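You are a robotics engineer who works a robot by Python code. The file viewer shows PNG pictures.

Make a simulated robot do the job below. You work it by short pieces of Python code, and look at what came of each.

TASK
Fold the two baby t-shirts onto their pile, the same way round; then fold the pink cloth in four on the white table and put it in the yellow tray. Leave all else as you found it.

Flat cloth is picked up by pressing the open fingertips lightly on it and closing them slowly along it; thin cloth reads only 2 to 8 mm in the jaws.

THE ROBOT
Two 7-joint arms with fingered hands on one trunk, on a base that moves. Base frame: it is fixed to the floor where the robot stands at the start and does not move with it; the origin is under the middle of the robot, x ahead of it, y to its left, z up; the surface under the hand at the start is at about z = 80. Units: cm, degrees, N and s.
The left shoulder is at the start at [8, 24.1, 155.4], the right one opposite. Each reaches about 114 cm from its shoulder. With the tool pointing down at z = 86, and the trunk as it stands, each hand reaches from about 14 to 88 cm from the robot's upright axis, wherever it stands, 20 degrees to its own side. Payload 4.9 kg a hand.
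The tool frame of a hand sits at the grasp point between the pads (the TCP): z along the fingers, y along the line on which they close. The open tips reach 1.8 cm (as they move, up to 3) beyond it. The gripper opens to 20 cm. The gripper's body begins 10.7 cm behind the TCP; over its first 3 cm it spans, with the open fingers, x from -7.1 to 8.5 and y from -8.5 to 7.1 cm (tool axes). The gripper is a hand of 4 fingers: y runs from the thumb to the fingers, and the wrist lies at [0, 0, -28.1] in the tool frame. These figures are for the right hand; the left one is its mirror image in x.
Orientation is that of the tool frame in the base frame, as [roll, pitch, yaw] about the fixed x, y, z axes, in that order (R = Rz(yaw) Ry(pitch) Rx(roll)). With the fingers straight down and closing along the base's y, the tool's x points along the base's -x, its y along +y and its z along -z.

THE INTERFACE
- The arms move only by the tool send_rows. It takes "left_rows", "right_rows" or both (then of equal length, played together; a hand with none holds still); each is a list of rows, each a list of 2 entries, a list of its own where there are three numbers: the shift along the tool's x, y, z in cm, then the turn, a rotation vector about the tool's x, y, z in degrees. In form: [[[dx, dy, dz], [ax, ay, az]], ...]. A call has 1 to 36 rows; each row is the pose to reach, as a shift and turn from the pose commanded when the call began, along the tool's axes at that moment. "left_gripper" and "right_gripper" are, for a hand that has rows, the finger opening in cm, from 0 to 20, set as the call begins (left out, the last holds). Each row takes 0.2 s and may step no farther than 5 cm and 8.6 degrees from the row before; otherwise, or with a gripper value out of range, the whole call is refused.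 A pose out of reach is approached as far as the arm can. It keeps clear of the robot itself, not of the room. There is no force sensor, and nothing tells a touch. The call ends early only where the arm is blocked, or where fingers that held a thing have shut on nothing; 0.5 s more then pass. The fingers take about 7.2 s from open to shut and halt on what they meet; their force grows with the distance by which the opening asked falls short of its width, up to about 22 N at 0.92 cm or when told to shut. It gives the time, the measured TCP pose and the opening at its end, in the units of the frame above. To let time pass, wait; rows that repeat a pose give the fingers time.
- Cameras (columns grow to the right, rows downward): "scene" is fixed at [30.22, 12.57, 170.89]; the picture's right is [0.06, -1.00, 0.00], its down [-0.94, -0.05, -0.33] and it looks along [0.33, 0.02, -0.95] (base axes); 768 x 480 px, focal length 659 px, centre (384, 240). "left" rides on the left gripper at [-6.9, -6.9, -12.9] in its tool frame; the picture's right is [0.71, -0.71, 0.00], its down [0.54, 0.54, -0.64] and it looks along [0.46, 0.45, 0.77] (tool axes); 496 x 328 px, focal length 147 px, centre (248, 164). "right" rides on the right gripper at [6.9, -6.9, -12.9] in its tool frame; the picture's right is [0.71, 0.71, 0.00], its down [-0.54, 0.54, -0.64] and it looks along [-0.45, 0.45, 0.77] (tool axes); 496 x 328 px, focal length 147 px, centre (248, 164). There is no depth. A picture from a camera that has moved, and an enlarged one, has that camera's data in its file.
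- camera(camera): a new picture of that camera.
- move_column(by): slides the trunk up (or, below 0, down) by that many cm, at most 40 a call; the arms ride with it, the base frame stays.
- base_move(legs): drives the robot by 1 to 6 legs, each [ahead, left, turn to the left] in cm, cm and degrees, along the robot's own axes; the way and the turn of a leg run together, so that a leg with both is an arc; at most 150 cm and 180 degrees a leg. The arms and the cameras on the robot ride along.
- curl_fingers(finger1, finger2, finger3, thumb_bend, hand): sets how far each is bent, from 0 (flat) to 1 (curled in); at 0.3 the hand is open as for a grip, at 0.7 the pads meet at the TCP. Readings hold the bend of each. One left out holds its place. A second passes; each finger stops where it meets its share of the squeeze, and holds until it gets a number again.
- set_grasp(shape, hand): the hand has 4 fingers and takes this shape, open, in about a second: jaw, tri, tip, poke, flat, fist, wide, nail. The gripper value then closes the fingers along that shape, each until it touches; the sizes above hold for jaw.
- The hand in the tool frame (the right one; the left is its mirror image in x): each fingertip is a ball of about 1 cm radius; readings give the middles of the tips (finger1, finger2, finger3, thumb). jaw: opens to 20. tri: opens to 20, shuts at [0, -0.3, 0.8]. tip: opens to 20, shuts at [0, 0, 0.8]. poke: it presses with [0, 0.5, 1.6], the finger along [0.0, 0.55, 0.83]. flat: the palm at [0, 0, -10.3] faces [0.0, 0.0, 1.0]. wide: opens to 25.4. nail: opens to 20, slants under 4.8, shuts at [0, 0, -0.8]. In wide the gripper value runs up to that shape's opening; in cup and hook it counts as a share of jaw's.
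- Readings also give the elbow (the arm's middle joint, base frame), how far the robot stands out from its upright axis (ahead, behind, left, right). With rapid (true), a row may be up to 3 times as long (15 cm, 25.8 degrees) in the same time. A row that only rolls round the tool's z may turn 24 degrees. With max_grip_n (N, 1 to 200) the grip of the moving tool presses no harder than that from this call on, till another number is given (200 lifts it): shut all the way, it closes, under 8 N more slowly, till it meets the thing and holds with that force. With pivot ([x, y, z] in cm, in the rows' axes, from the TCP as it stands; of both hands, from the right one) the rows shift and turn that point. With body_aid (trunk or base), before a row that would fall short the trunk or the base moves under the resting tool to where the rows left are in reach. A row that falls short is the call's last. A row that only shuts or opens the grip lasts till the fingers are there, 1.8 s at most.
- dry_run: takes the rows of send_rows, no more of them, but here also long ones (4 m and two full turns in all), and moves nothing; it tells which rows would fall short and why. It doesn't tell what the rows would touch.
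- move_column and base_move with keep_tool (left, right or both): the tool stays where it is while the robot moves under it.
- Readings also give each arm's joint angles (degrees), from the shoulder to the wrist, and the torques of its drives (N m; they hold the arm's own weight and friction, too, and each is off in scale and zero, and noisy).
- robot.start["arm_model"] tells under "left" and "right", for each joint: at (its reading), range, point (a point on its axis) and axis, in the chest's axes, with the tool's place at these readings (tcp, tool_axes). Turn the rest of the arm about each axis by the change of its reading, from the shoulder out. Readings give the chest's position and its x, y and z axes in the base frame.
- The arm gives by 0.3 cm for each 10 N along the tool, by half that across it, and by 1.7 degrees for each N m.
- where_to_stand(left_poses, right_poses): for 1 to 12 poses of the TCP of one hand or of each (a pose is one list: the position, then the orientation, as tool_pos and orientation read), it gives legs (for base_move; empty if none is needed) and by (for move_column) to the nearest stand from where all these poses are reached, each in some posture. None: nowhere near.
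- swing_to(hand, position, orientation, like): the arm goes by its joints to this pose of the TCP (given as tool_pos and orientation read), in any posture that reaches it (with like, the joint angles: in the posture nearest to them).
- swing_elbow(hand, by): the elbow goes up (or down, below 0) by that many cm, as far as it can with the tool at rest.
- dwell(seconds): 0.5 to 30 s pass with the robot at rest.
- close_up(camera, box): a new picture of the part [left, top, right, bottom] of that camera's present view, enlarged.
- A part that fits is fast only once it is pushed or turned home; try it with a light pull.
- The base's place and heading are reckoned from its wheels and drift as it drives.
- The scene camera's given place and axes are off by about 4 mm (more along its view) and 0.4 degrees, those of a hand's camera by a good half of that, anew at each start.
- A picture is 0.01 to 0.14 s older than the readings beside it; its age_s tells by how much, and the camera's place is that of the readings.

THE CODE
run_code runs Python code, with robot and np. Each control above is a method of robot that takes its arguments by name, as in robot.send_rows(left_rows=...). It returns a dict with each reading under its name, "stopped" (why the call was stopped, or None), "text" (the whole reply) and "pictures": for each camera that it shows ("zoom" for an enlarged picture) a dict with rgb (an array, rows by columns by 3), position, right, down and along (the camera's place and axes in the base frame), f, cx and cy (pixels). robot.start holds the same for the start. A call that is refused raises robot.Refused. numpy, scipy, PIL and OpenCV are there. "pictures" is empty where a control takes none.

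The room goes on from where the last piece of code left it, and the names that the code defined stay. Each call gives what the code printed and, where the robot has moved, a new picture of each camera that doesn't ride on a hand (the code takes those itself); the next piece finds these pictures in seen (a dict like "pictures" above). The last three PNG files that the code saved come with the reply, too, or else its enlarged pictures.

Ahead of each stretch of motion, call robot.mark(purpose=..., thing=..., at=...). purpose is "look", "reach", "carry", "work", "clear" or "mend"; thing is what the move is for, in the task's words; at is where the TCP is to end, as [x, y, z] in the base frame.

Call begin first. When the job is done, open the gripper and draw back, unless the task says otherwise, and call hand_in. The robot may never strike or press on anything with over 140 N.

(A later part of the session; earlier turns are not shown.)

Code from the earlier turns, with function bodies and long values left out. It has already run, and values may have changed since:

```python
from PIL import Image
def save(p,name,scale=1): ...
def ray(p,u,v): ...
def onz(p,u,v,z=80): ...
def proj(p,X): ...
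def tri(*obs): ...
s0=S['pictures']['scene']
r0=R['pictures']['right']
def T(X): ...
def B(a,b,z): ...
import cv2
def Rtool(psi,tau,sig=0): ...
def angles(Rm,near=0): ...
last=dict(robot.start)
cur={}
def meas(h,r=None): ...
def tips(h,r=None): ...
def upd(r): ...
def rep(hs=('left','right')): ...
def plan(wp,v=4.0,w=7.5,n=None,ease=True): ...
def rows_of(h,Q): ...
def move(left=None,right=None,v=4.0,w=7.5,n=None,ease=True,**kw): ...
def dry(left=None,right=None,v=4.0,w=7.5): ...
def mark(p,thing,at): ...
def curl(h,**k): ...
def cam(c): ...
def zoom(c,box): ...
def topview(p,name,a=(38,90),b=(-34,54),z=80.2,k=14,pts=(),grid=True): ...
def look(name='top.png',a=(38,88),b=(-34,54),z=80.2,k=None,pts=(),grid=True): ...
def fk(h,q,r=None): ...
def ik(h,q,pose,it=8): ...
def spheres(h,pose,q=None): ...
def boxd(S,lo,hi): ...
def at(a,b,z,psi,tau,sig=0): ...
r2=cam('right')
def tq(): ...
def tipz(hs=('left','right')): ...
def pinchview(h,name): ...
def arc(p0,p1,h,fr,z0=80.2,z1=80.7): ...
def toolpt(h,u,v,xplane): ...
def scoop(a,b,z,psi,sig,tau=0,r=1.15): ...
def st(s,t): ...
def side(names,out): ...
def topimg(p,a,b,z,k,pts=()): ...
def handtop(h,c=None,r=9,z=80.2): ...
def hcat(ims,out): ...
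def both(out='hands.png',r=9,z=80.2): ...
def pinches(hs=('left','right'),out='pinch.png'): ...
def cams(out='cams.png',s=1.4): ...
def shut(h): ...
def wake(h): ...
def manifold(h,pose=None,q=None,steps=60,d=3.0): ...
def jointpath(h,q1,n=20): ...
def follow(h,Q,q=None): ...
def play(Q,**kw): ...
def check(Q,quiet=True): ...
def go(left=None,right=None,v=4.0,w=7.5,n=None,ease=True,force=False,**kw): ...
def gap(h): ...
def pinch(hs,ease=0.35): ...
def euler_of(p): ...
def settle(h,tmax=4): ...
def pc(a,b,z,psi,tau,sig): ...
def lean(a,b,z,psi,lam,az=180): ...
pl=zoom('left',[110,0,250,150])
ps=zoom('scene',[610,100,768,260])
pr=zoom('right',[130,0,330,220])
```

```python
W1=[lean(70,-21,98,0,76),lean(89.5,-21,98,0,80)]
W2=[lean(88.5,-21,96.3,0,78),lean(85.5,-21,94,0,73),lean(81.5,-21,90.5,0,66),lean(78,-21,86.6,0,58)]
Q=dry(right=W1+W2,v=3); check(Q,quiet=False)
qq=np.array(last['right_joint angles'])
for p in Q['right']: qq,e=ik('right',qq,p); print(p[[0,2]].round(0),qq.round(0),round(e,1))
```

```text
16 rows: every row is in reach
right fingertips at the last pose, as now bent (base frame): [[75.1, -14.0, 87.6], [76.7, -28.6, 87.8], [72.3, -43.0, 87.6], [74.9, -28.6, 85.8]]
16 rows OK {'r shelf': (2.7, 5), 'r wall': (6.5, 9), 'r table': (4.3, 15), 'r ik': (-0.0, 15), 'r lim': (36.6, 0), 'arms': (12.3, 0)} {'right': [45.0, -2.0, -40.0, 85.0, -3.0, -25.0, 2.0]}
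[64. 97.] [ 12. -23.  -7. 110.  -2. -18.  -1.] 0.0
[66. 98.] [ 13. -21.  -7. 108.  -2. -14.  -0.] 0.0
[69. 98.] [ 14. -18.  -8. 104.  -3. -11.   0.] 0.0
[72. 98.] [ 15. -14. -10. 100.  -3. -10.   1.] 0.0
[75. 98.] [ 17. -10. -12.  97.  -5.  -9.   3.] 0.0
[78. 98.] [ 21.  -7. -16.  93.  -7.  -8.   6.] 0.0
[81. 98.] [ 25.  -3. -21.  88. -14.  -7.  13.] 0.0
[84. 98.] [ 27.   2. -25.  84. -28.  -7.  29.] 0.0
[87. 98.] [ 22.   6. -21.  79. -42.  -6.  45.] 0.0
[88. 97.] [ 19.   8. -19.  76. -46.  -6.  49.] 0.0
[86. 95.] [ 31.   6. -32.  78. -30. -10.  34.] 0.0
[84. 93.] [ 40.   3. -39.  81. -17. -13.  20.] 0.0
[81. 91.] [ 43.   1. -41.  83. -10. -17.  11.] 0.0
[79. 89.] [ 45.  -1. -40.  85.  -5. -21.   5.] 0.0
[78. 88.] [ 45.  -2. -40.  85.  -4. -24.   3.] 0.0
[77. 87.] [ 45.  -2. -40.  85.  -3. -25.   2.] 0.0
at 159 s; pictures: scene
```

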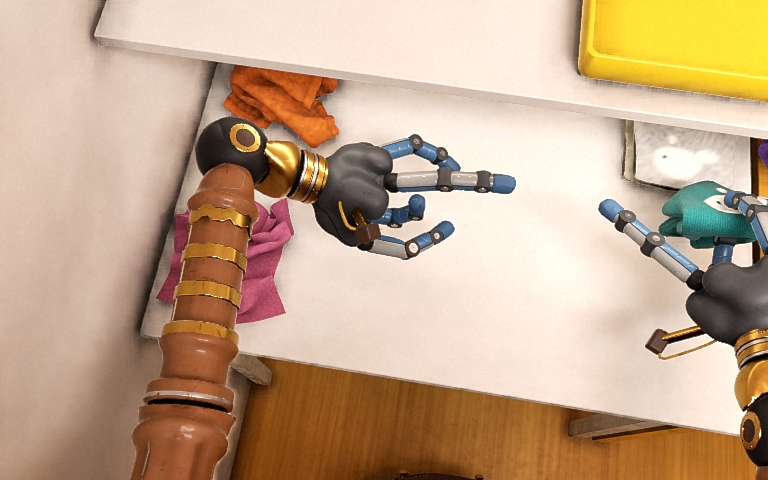

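```python
go(right=W1,v=3); print(gap('right'),meas('right')-cur['right'])
pl=zoom('left',[100,40,240,170]); pr=zoom('right',[100,0,340,230]); hcat([cv2.resize(p['rgb'],None,fx=1.5,fy=1.5) for p in(pl,pr)],'z.png')
```

```text
11 rows OK {'r shelf': (2.8, 5)} 
0.6543172380105617 [ 0.07  0.24 -0.13 -0.   -0.    0.1 ]
at 163 s; pictures: scene, z.png
```

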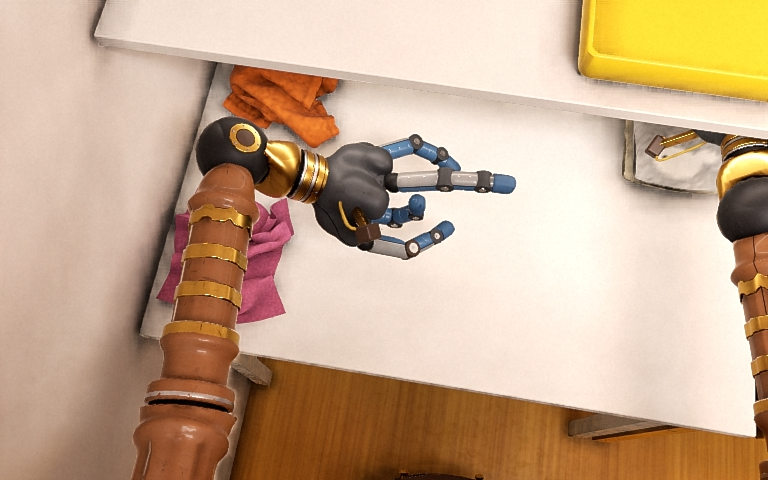

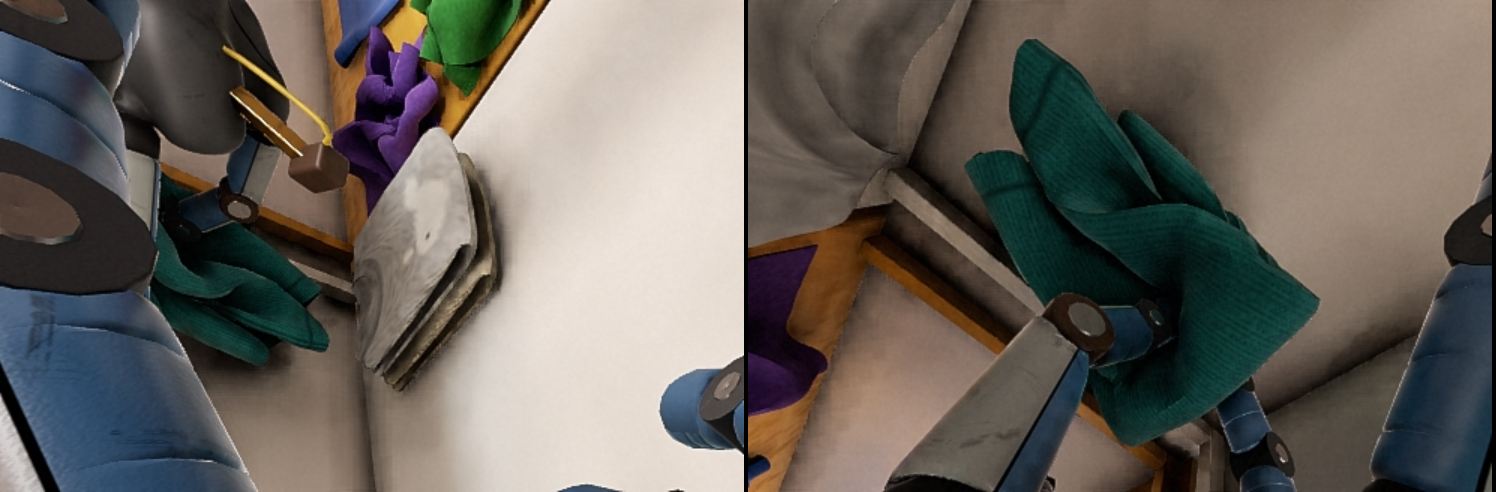

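```python
for nm,obs in dict(chestL=[(pl,262/1.5,363/1.5),(pr,(1127-748)/1.5,110/1.5)],hemL=[(pl,325/1.5,350/1.5),(pr,(1030-748)/1.5,40/1.5)],hemR=[(pl,318/1.5,290/1.5),(pr,(968-748)/1.5,162/1.5)]).items():
    X,e=tri(*obs); print(nm,T(X),e)
print([T(onz(pr,(u-748)/1.5,v/1.5,83.5)) for u,v in[(905,150),(965,10),(860,205),(760,240)]])
```

```text
chestL [ 93.87 -16.36  88.98] [array([0.7, 0.1]), array([0.7, 1. ])]
hemL [ 91.1  -17.08  85.39] [array([ 0.2, -0.1]), array([0.3, 0.3])]
hemR [ 89.38 -22.07  86.27] [array([ 0.7, -0.1]), array([1.4, 0.7])]
[array([ 90.03, -24.21,  83.5 ]), array([ 90.35, -17.98,  83.5 ]), array([ 88.71, -27.25,  83.5 ]), array([ 85.08, -28.28,  83.5 ])]
at 163 s; pictures: none, as the robot has not moved
```

```python
W2=[lean(90.4,-21,96.2,0,79),lean(89,-21,94.9,0,77),lean(85.5,-21,93.3,0,72),lean(81,-21,90.2,0,65),lean(77.5,-21,86.4,0,57)]
mark('carry','teal baby t-shirt',W2[-1])
go(right=W2,v=1.6,w=4); print(gap('right'),meas('right')-cur['right'])
pl=zoom('left',[110,40,250,170]); pr=zoom('right',[100,0,340,230]); hcat([cv2.resize(p['rgb'],None,fx=1.5,fy=1.5) for p in(pl,pr)],'z.png')
save(zoom('scene',[610,100,768,230]),'z2.png')
```

```text
14 rows OK {'r shelf': (3.4, 0)} 
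0.6543172380105582 [-0.03  0.13 -0.05  0.51  0.37  0.  ]
at 166 s; pictures: scene, z.png, z2.png
```

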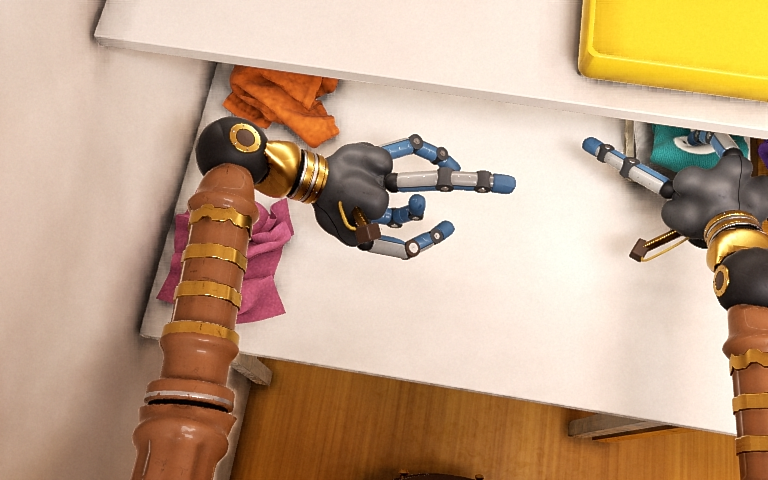

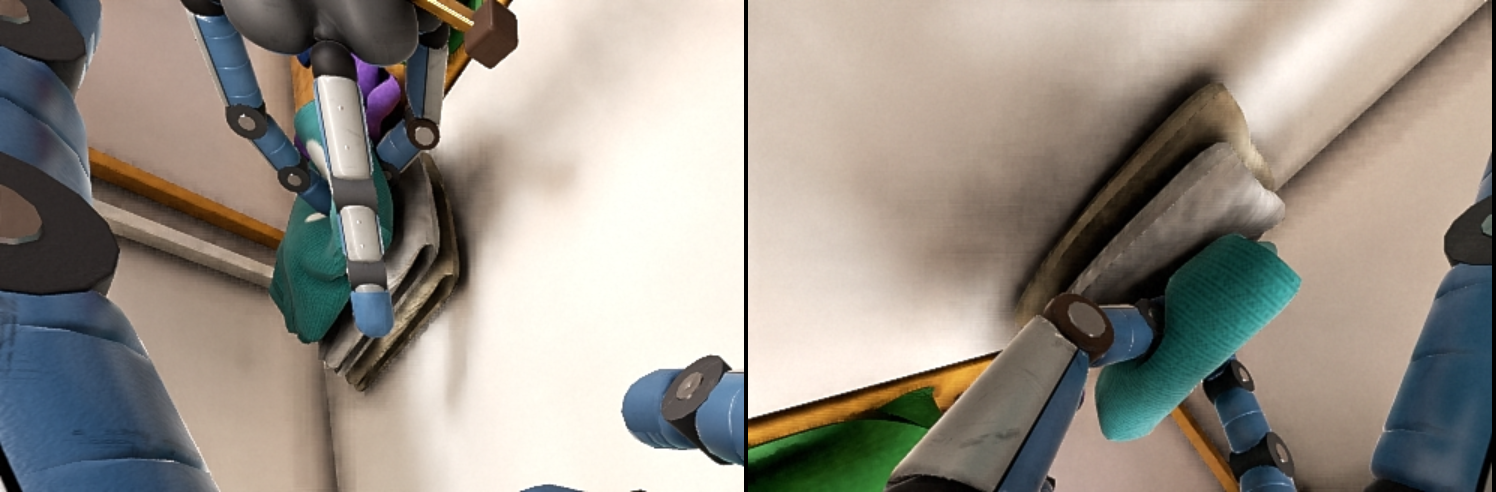

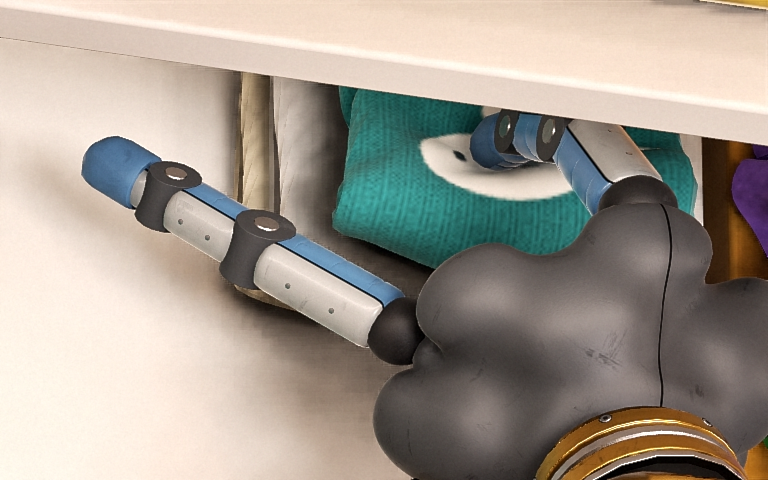

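```python
mark('clear','teal baby t-shirt',lean(66,-21,86,0,57))
curl('right',finger2=0.5,thumb_bend=0.69); upd(robot.dwell(seconds=1.0)); print(last['right_bend'])
go(right=[lean(75.5,-21,86.0,0,57),lean(72,-21,85.4,0,57),lean(68,-21,85.4,0,57)],v=1.2)
pl=zoom('left',[125,60,225,160]); pr=zoom('right',[170,40,340,200]); hcat([cv2.resize(p['rgb'],None,fx=1.5,fy=1.5) for p in(pl,pr)],'z.png')
save(zoom('scene',[610,100,768,230]),'z2.png')
```

```text
[0.0, 0.52, 0.0, 0.69]
10 rows OK {}
at 172 s; pictures: scene, z.png, z2.png
```

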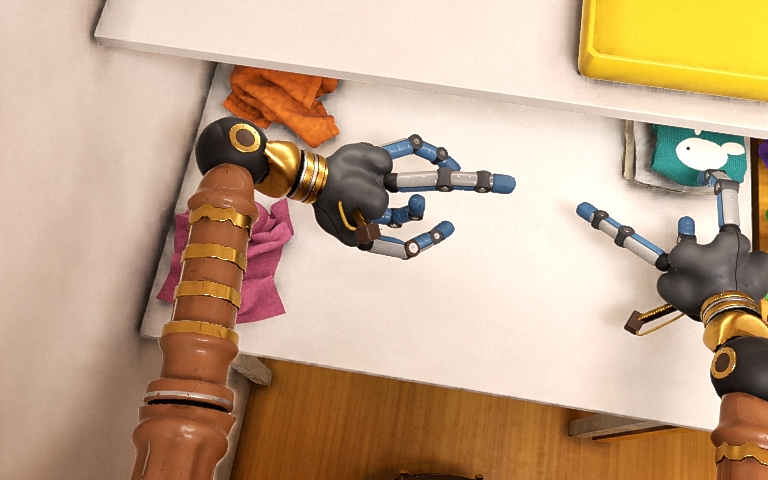

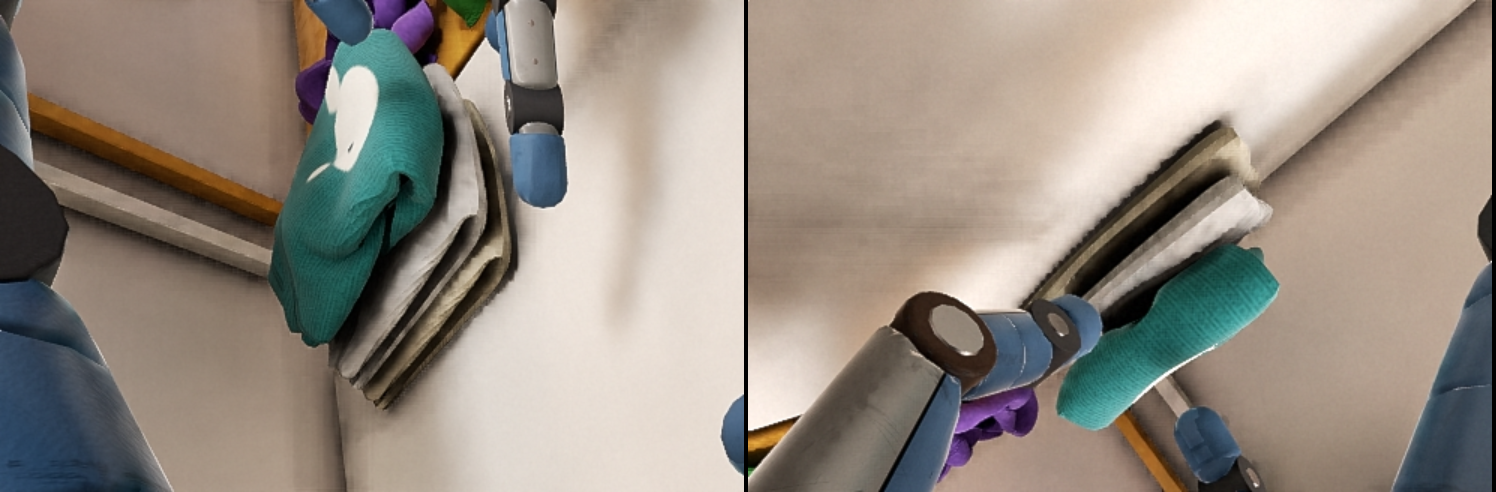

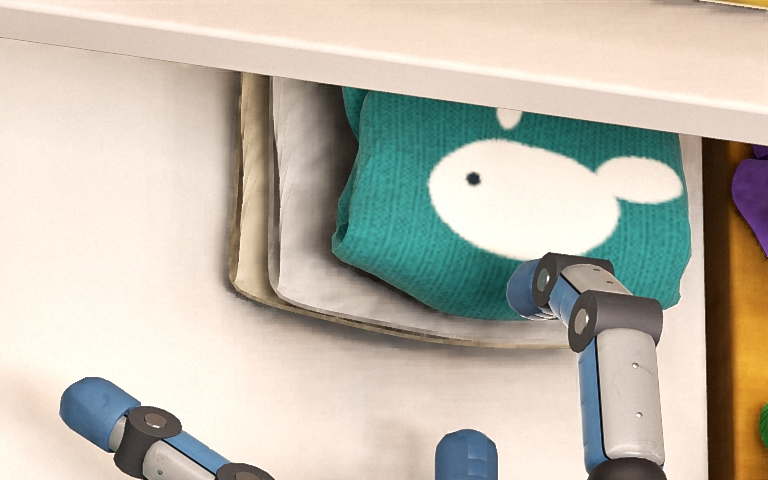

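```python
ps=zoom('scene',[610,100,768,230])
for nm,obs in dict(eye=[(pl,350/1.5,149/1.5),(ps,474,179)],tail=[(pl,333/1.5,75/1.5),(ps,660,180)],nl=[(pl,402/1.5,172/1.5),(ps,334,236),(pr,(1278-748)/1.5,287/1.5)],nr=[(pl,385/1.5,30/1.5),(ps,678,300),(pr,(1075-748)/1.5,425/1.5)],spout=[(pl,318/1.5,173/1.5),(ps,509,118)]).items():
    X,e=tri(*obs); print(nm,T(X),e)
for zz in(85.5,86.5,87.5): print(zz,[T(onz(pl,u/1.5,v/1.5,zz))[:2] for u,v in[(315,345),(287,325),(270,280),(283,222)]])
hcat([topimg(ps,(70,95),(-34,-9),87,22),topimg(pl,(70,95),(-34,-9),86.5,22)],'top.png')
```

```text
eye [ 77.11 -19.91  87.72] [array([-1.6,  1.6]), array([1.2, 4.8])]
tail [ 77.71 -26.78  87.97] [array([-4. ,  3.7]), array([ 2.4, 12.6])]
nl [ 73.95 -14.97  87.36] [array([-5.2,  0.6]), array([4., 8.]), array([ 0.3, -4.2])]
nr [ 73.6  -27.51  87.01] [array([-6. , -1.6]), array([-7.2,  4.2]), array([-3.4, -1.4])]
spout [ 80.   -21.06  87.94] [array([-0.1,  0. ]), array([0. , 0.3])]
85.5 [array([ 87.16, -14.86]), array([ 90.47, -19.23]), array([ 92.38, -25.03]), array([ 89.79, -28.35])]
86.5 [array([ 85.17, -12.85]), array([ 88.29, -16.97]), array([ 90.09, -22.43]), array([ 87.65, -25.56])]
87.5 [array([ 83.18, -10.84]), array([ 86.11, -14.7 ]), array([ 87.8 , -19.83]), array([ 85.51, -22.77])]
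at 172 s; pictures: top.png
```

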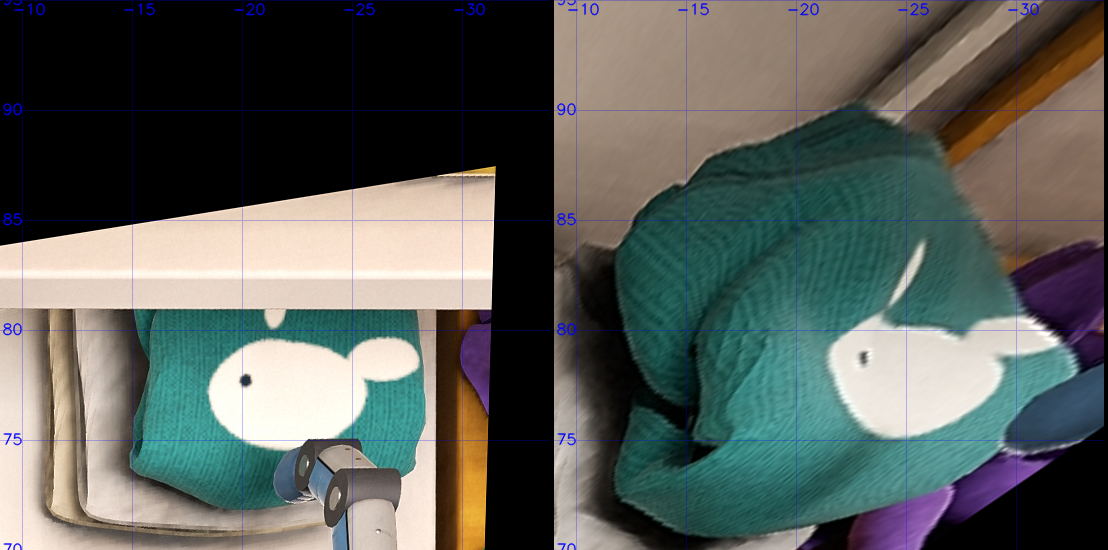

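```python
P=lambda a,z: scoop(a,-21.4,z,0,-53,r=1.15)
mark('work','teal baby t-shirt',P(83,86.1))
go(right=[P(70,89),P(78,91),P(82.5,90),P(83,88)],v=3)
go(right=[P(83,86.1)],v=0.8); print(meas('right')-cur['right'])
z0=zoom('left',[125,60,225,160])['rgb']
mark('clear','teal baby t-shirt',P(66,92))
go(right=[P(83,89.5),P(78,92),P(66,92)],v=3)
pl=zoom('left',[125,60,225,160]); ps=zoom('scene',[610,100,768,230]); hcat([z0,pl['rgb'],cv2.resize(ps['rgb'],None,fx=.68,fy=.68)],'z.png')
```

```text
9 rows OK {'r shelf': (1.8, 7)} 
5 rows OK {'r shelf': (2.5, 0)} 
[-0.06  0.09  0.09  0.36  0.33  0.4 ]
10 rows OK {'r shelf': (1.9, 1)}
at 178 s; pictures: scene, z.png
```

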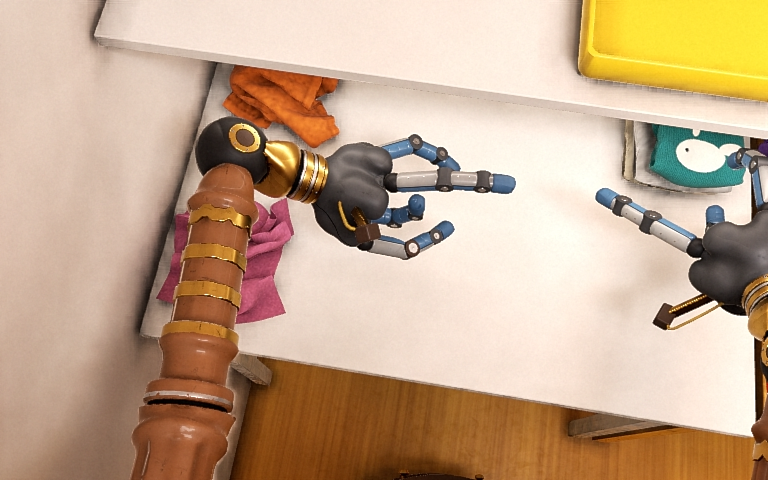

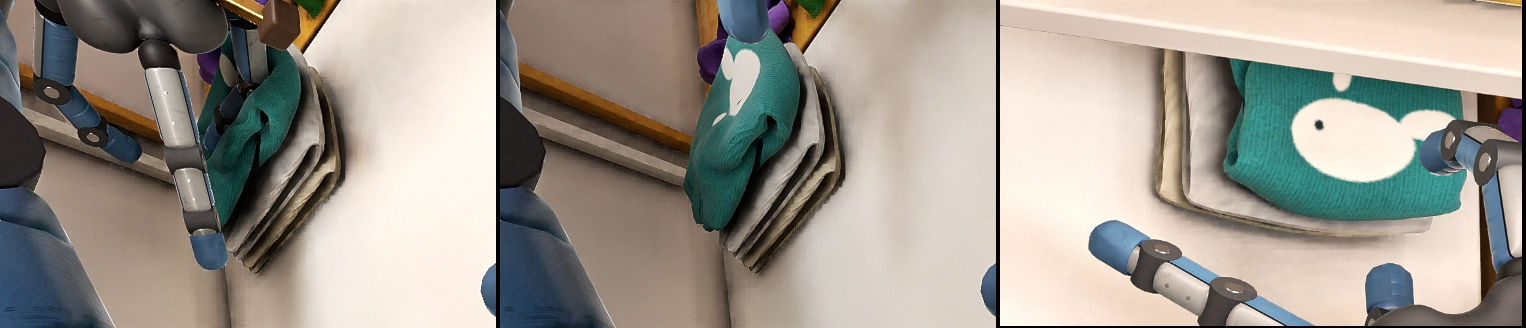

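```python
mark('reach','orange baby t-shirt',(75,33,83))
curl('left',finger2=0.58,thumb_bend=0.58)
go(left=[at(64,24,90,40,55),at(70,37,88.5,82,50)])
pl=cam('left'); save(pl,'l.png',2)
ps=zoom('scene',[205,50,365,165]); save(ps,'z2.png',1.3)
```

```text
13 rows OK {}
at 182 s; pictures: scene, l.png, z2.png
```

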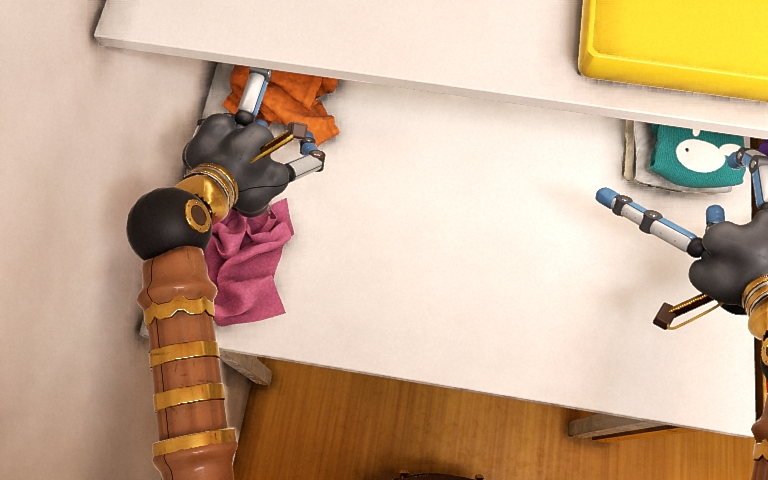

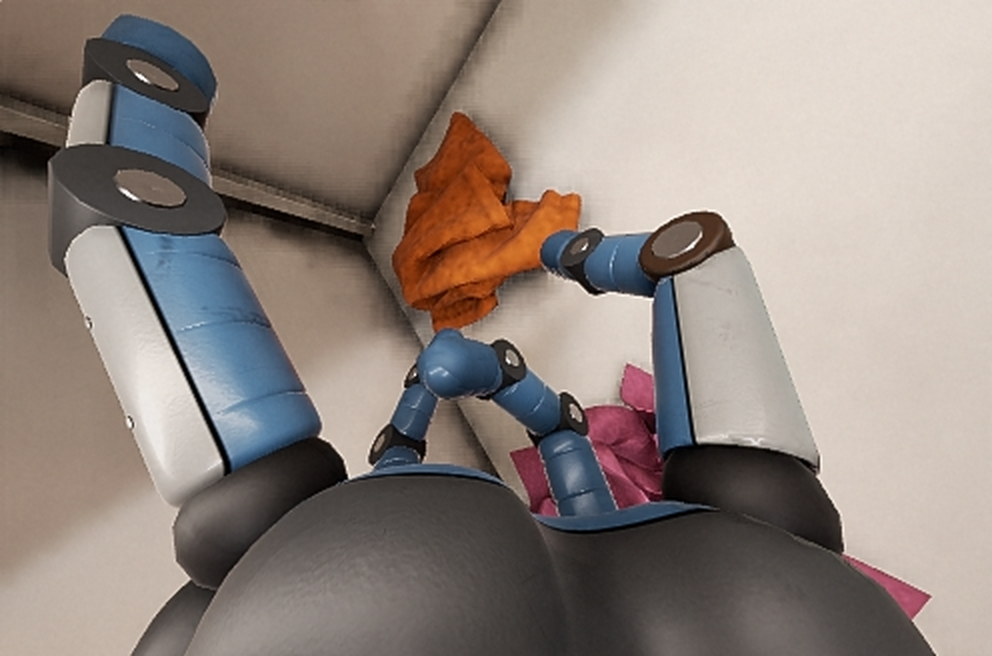

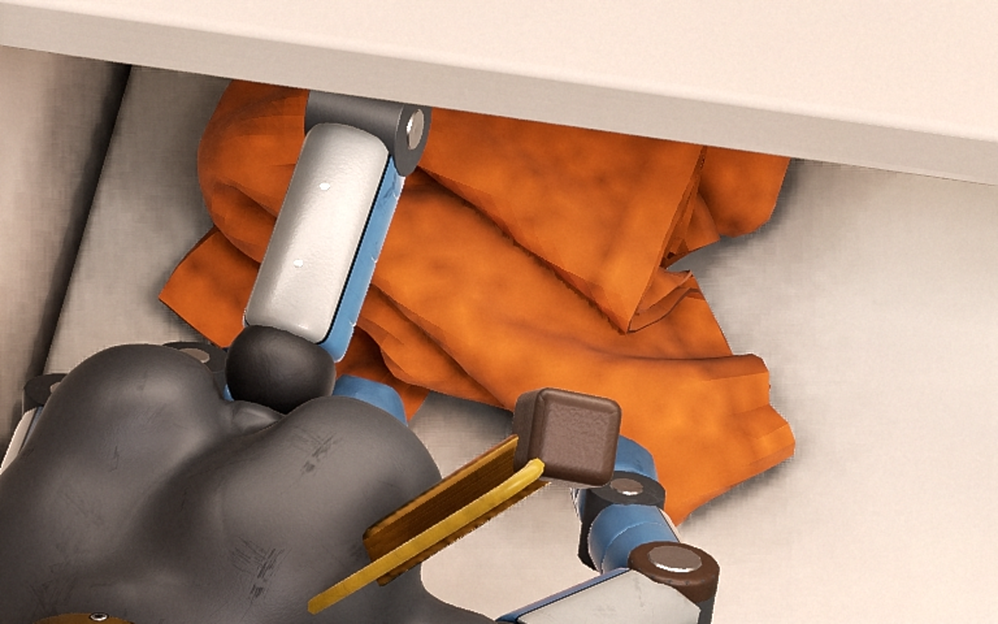

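```python
pl=zoom('left',[180,45,310,180]); save(pl,'z1.png',2.4)
def enh(im,g=1.0):
    lab=cv2.cvtColor(im,cv2.COLOR_RGB2LAB); lab[...,0]=cv2.createCLAHE(3.0,(4,4)).apply(lab[...,0]); return cv2.cvtColor(lab,cv2.COLOR_LAB2RGB)
hcat([enh(topimg(pl,(68,98),(24,52),81.5,22)),enh(topimg(r2,(68,98),(24,52),81.5,22))],'top.png')
```

```text
at 182 s; pictures: z1.png, top.png
```

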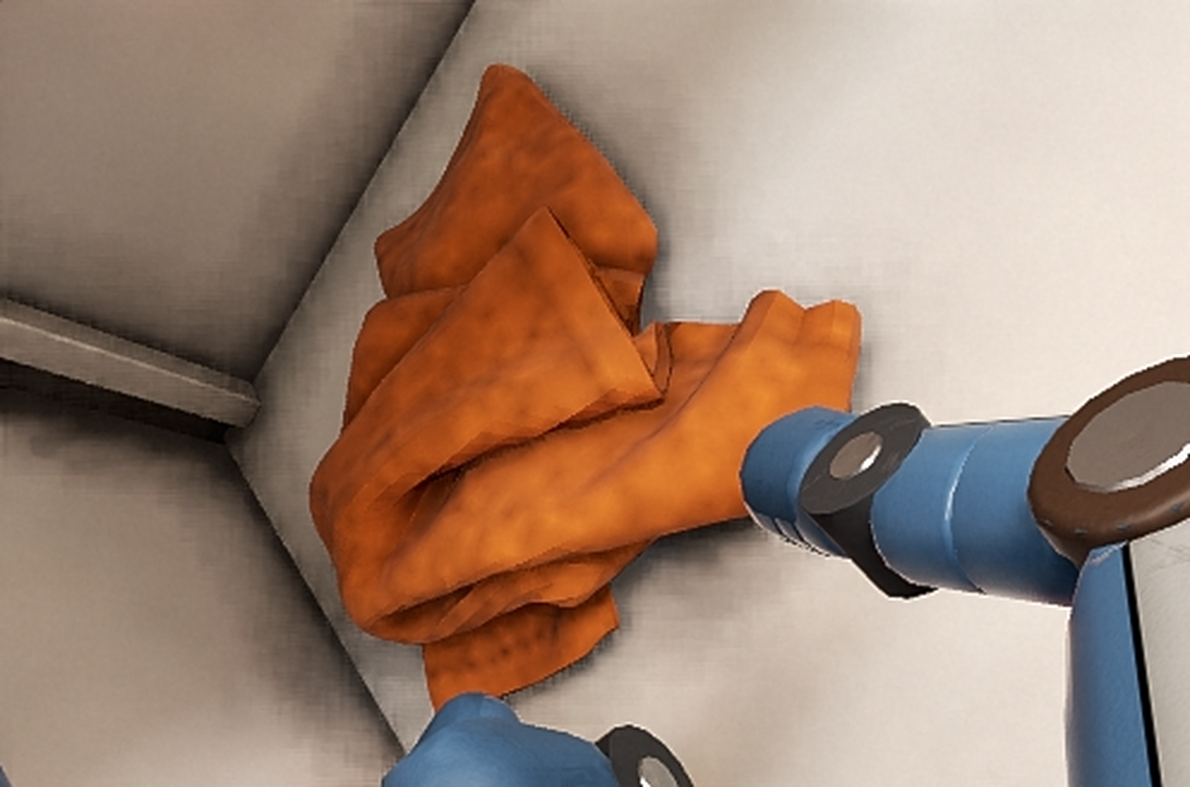

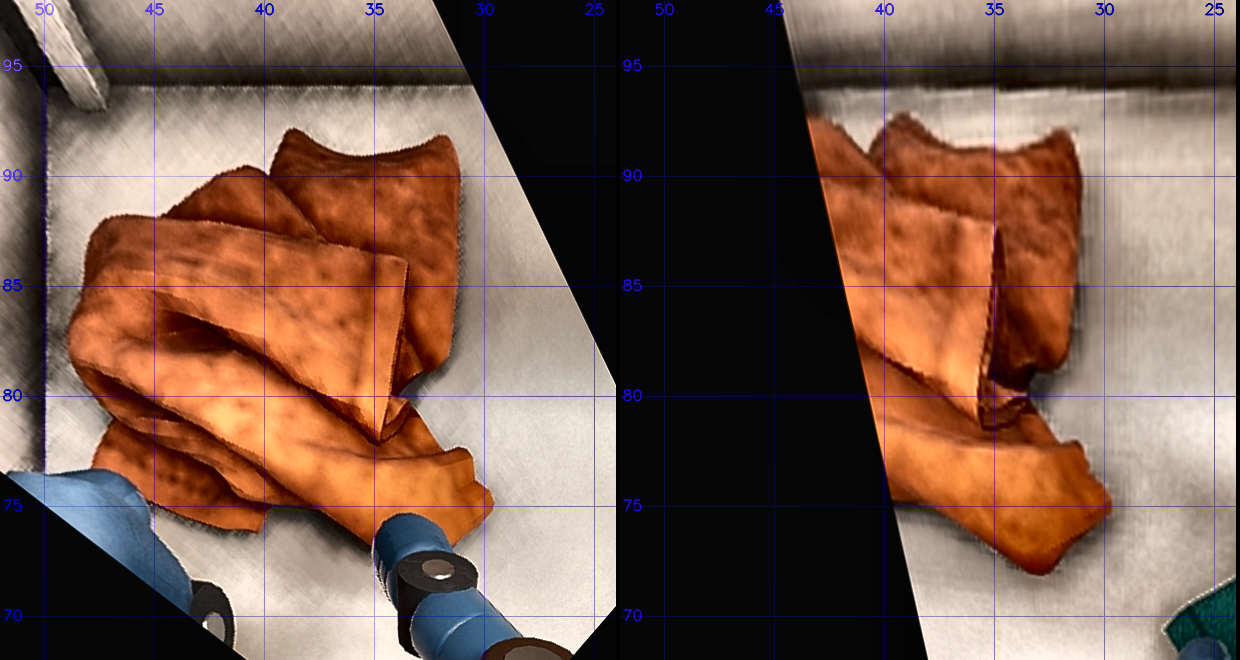

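```python
ps=zoom('scene',[205,50,365,165]); k=2.4
for nm,obs in dict(C1=[(pl,546/k,208/k),(r2,335.5,59)],hemtuck=[(pl,662/k,400/k),(ps,628/1.3,331/1.3),(r2,292,45.5)],band1=[(pl,775/k,291/k),(ps,762/1.3,357/1.3),(r2,287.5,80)],C2=[(pl,857/k,308/k),(ps,794/1.3,447/1.3),(r2,272,94)],slv=[(pl,619/k,628/k),(ps,413/1.3,418/1.3)],neckR=[(pl,497/k,65/k),(r2,349,84)]).items():
    X,e=tri(*obs); print(nm,T(X),e)
X,e=tri((s0,314,147),(r2,248,66)); print('near tip',T(X),e)
for sg in(45,55):
    g=at(75.2,31.5,80.3,-45,-sg); print(robot.where_to_stand(right_poses=[list(B(*g[:3]))+list(euler_of(g))])['text'][:300])
```

```text
C1 [82.93 33.1  84.6 ] [array([-0.4, -1.9]), array([-0.7, -0.4])]
hemtuck [77.2  34.7  82.97] [array([-3.9, -1.6]), array([4. , 4.3]), array([-1.1, -0.5])]
band1 [76.79 30.89 82.77] [array([-5.7,  0.5]), array([ 2.8, 11.6]), array([1.3, 0.7])]
C2 [74.99 29.68 81.74] [array([-1.8,  0.8]), array([3.8, 4.6]), array([ 0.7, -0.7])]
slv [74.42 40.7  80.9 ] [array([-3.6, -2.4]), array([0.2, 9.1])]
neckR [92.   31.45 81.24] [array([-0.2, -1.3]), array([-0.4, -0.3])]
near tip [73.38 33.71 79.09] [array([-0.1,  0.2]), array([0.3, 0.1])]
legs: []
by: -30.0
legs: []
by: -30.0
at 182 s; pictures: scene, 310_zoom.png
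```

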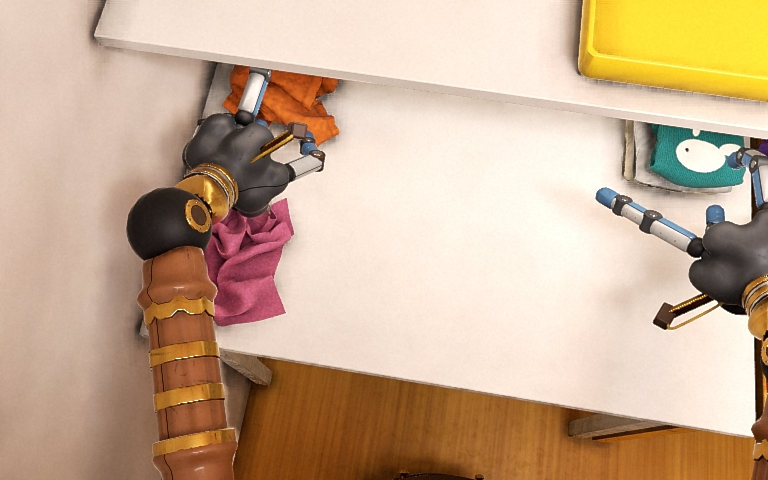

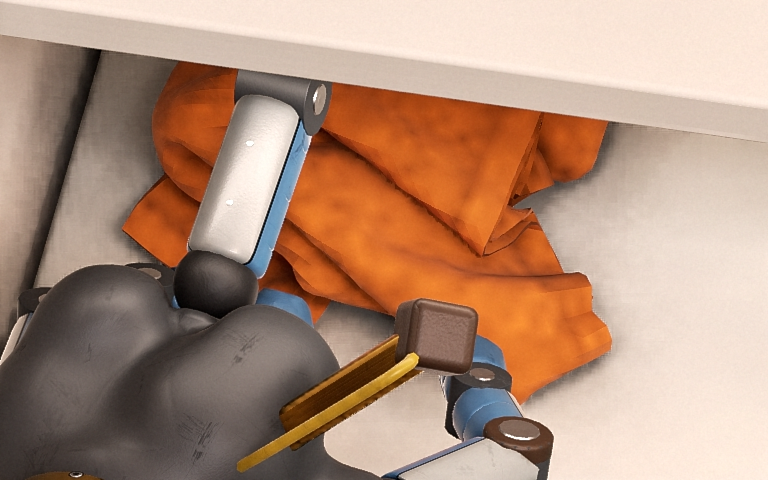

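```python
mark('reach','orange baby t-shirt',scoop(81.6,34.7,82.9,-112,50))
curl('left',finger2=0.69,thumb_bend=0.5)
W=[lean(70,34,91,20,42,185),lean(73,30,90,-50,44,210),lean(77.5,28,87,-100,49,240),scoop(79.7,30,83.3,-112,50)]
Q=dry(left=W,right=[lean(62,-20,92,0,50),lean(58,-19,92,0,42),lean(55,-18,92,0,36),lean(53,-17,92,0,32)]); check(Q,quiet=False)
```

```text
33 rows: every row is in reach
left fingertips at the last pose, as now bent (base frame): [[69.6, 27.7, 85.4], [82.0, 21.3, 82.2], [78.0, 19.3, 88.4], [84.3, 25.9, 88.8]]
right fingertips at the last pose, as now bent (base frame): [[51.3, -7.6, 93.7], [56.1, -22.7, 95.1], [48.5, -36.7, 93.7], [50.0, -22.1, 91.3]]
33 rows BAD {'l shelf': (-1.6, 27), 'l wall': (6.6, 0), 'l table': (0.5, 21), 'l ik': (-0.0, 32), 'l lim': (21.4, 32), 'r shelf': (6.4, 0), 'r wall': (25.9, 0), 'r table': (10.4, 8), 'r ik': (-0.0, 32), 'r lim': (23.4, 32), 'arms': (16.3, 29)} {'left': [-7.0, 45.0, -55.0, 23.0, -12.0, -72.0, -66.0], 'right': [43.0, -29.0, -32.0, 124.0, -8.0, -67.0, -12.0]}
at 183 s; pictures: scene
```

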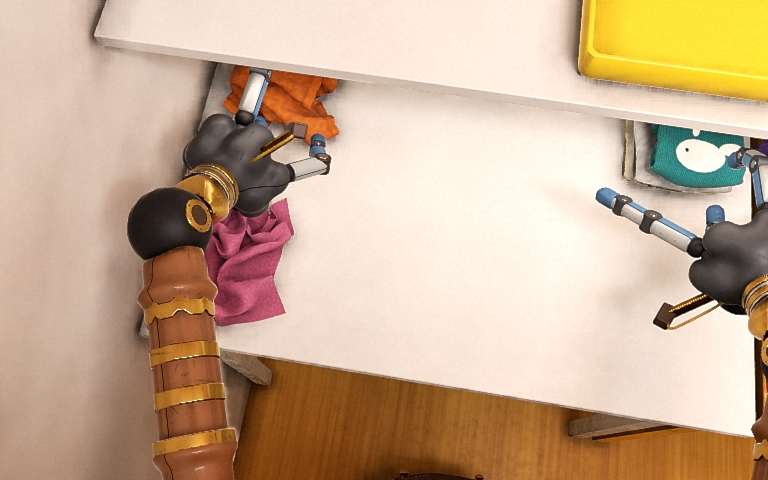

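```python
curl('left',finger2=0.5,thumb_bend=0.69)
W=[lean(72,30,88.5,62,50,208),scoop(78,30.2,83.2,47,-51)]
Q=plan(dict(left=W,right=[lean(59,-19,92,0,44),lean(53,-17,92,0,32)])); 
ok=check(Q); c0=cur['left'].copy()
if ok: play(Q)
rep(['left']); print(tips('left'))
pl=cam('left'); save(pl,'l.png',2)
```

```text
12 rows OK {'l table': (2.0, 11)} 
left pose [ 78.01  30.29  84.66  47.55   0.32 -51.3 ] err [-0.06  0.01  0.06] w 12.55 bend [0.07, 0.5, 1.0, 0.7]
   wrist [ 63.09  14.21 102.23] elbow [ 26.52  28.83 116.  ] q [14.0, 24.8, -51.4, 59.3, -33.8, -66.8, 89.7]
t 188.8 stopped None
[[87.7  20.34 85.35]
 [80.94 33.56 88.77]
 [76.87 25.26 88.3 ]
 [77.96 30.19 83.63]]
at 189 s; pictures: scene, l.png
```

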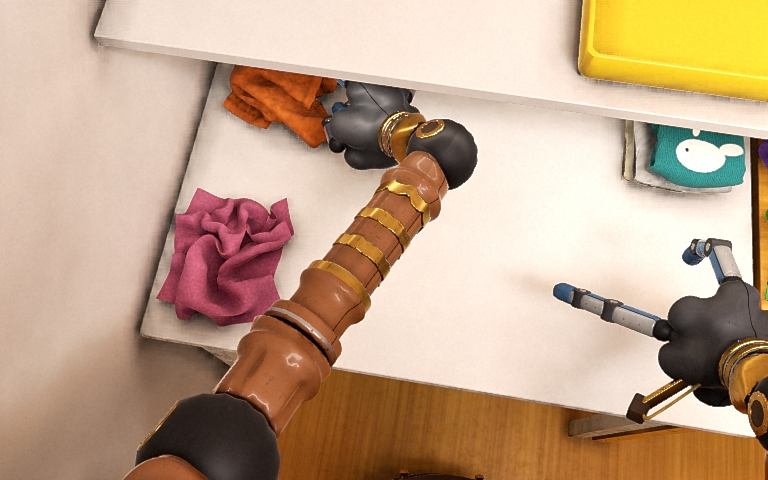

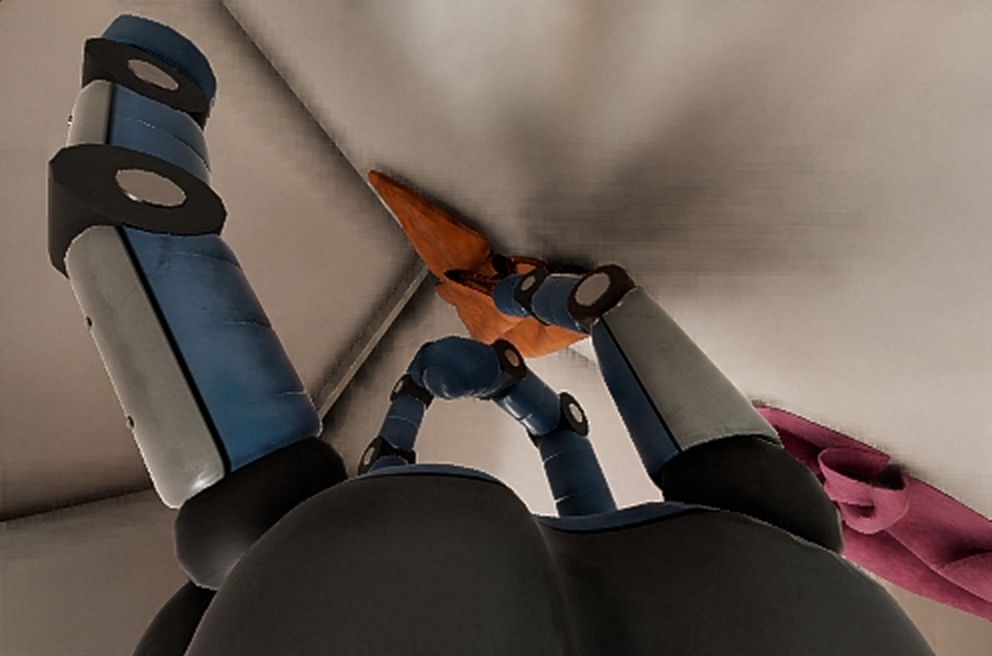

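```python
pz=zoom('left',[205,110,290,175]); im=enh(pz['rgb'])
for X in[(82.93,33.1,84.6),(81.6,34.7,82.9),(81.6,33.3,82.9),(77.2,34.7,83)]:
    u=proj(pz,B(*X)); cv2.circle(im,(int(u[0]),int(u[1])),3,(0,255,255),-1)
Image.fromarray(im).resize((992,656),Image.LANCZOS).save('z.png'); print(T(pz['position']))
```

```text
[73.35 14.98 87.43]
at 189 s; pictures: z.png
```

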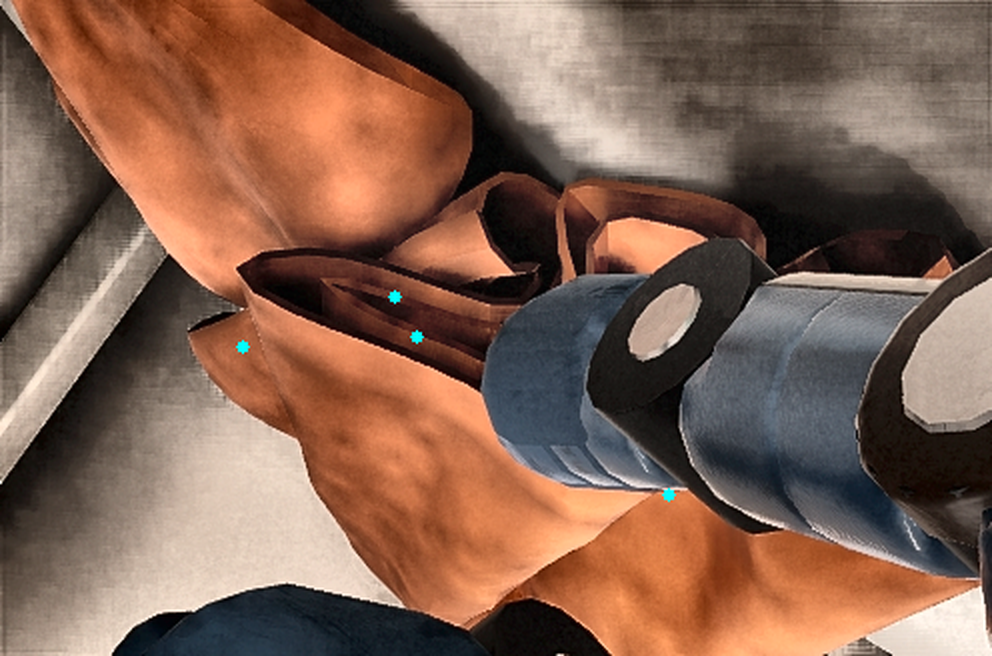

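```python
X,e=tri((pz,119,135),(r2,335.5,59)); print(T(X),e)
def onb(p,u,v,b_):
    o,d=ray(p,u,v); o=T(o); d=T(d); return o+d*(b_-o[1])/d[1]
print([onb(pz,u/2,v/2,bb).round(1) for u,v,bb in[(238,270,33.3),(330,252,33.4),(470,300,33.8),(480,385,34),(400,245,33),(470,120,31.3),(440,220,32.5)]])
```

```text
[84.01 33.48 83.79] [array([-6.2,  2. ]), array([-1.5,  0.2])]
[array([83.8, 33.3, 83.7]), array([82.8, 33.4, 82.8]), array([80.9, 33.8, 82.3]), array([80.1, 34. , 83.2]), array([81.9, 33. , 82.3]), array([81.2, 31.3, 81. ]), array([81.4, 32.5, 81.9])]
at 189 s; pictures: none, as the robot has not moved
```

```python
mark('reach','orange baby t-shirt',at(75.1,33.3,80.1,88,42))
go(left=[lean(75,30,87,65,46,200),at(75.0,33.2,84.5,88,42)],v=3)
curl('left',finger2=0.6,thumb_bend=0.6)
Image.fromarray(enh(handtop('left',None,8,81.3))).save('z.png'); print(last['left_bend'])
```

```text
12 rows OK {'l shelf': (3.8, 1)} 
[0.07, 0.6, 1.0, 0.6]
at 193 s; pictures: scene, z.png
```

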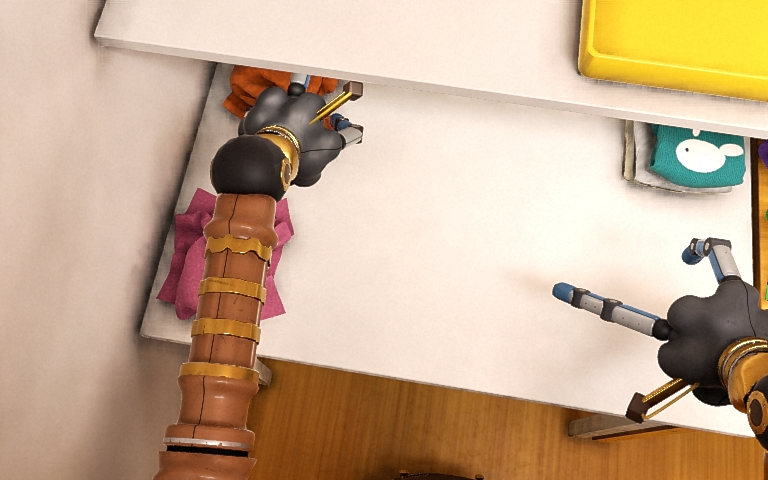

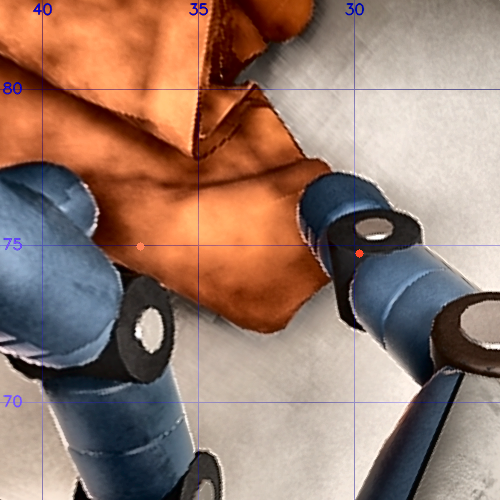

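```python
go(left=[at(75.4,33.4,81.8,88,41)],v=2); move(left=[at(75.4,33.4,80.15,88,41)],v=0.6); tipz(['left'])
pinch(['left']); pinches(['left'])
```

```text
2 rows OK {} 
   left tip bottoms [80.51 80.35] dz 0.2 dang [ 0.2  0.4 -0.3] gap 5.01 [0.07, 0.6, 1.0, 0.6]
left gap 0.24 [0.07, 0.65, 1.0, 0.77] [[-0.34, 2.0, 0.98], [0.01, -0.11, 0.32]]
left gap 0.03 [0.07, 0.67, 1.0, 0.71] [[-0.32, 1.51, 1.0], [0.04, -0.4, 0.4]]
   left tip bottoms [80.62 80.83] dz 0.06 dang [ 0.1  0.3 -0.1] gap 0.03 [0.07, 0.67, 1.0, 0.71]
at 198 s; pictures: scene, pinch.png
```

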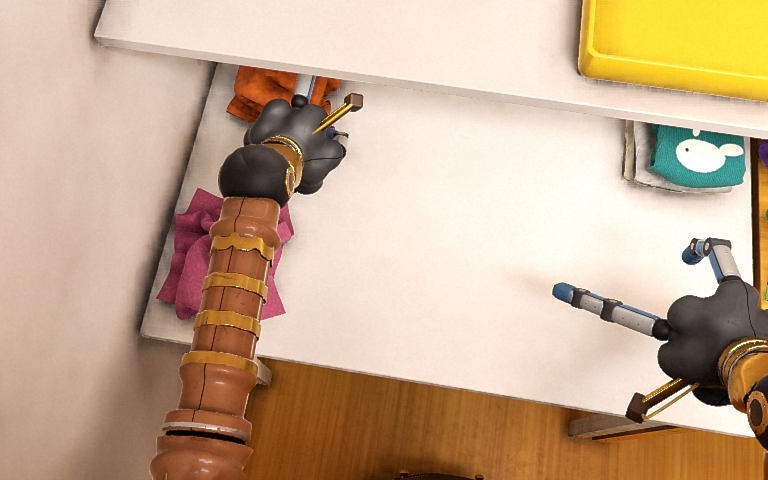

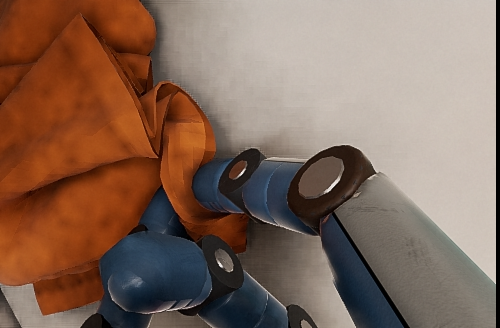

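```python
mark('carry','orange baby t-shirt',at(60,2,92,80,38))
go(left=[at(75,31,84,88,42),at(73,22,87,86,45),at(68,11,89,82,44),at(60,3,91,80,40)],right=[lean(52,-18,92,0,32),lean(50,-20,92,0,30),lean(48,-22,92,0,30),lean(47,-24,92,0,30)],v=3); print(gap('left'))
look('top.png',a=(45,88),b=(-10,50)); cams()
```

```text
15 rows OK {} 
0.15046506597991627
at 202 s; pictures: scene, top.png, cams.png
```

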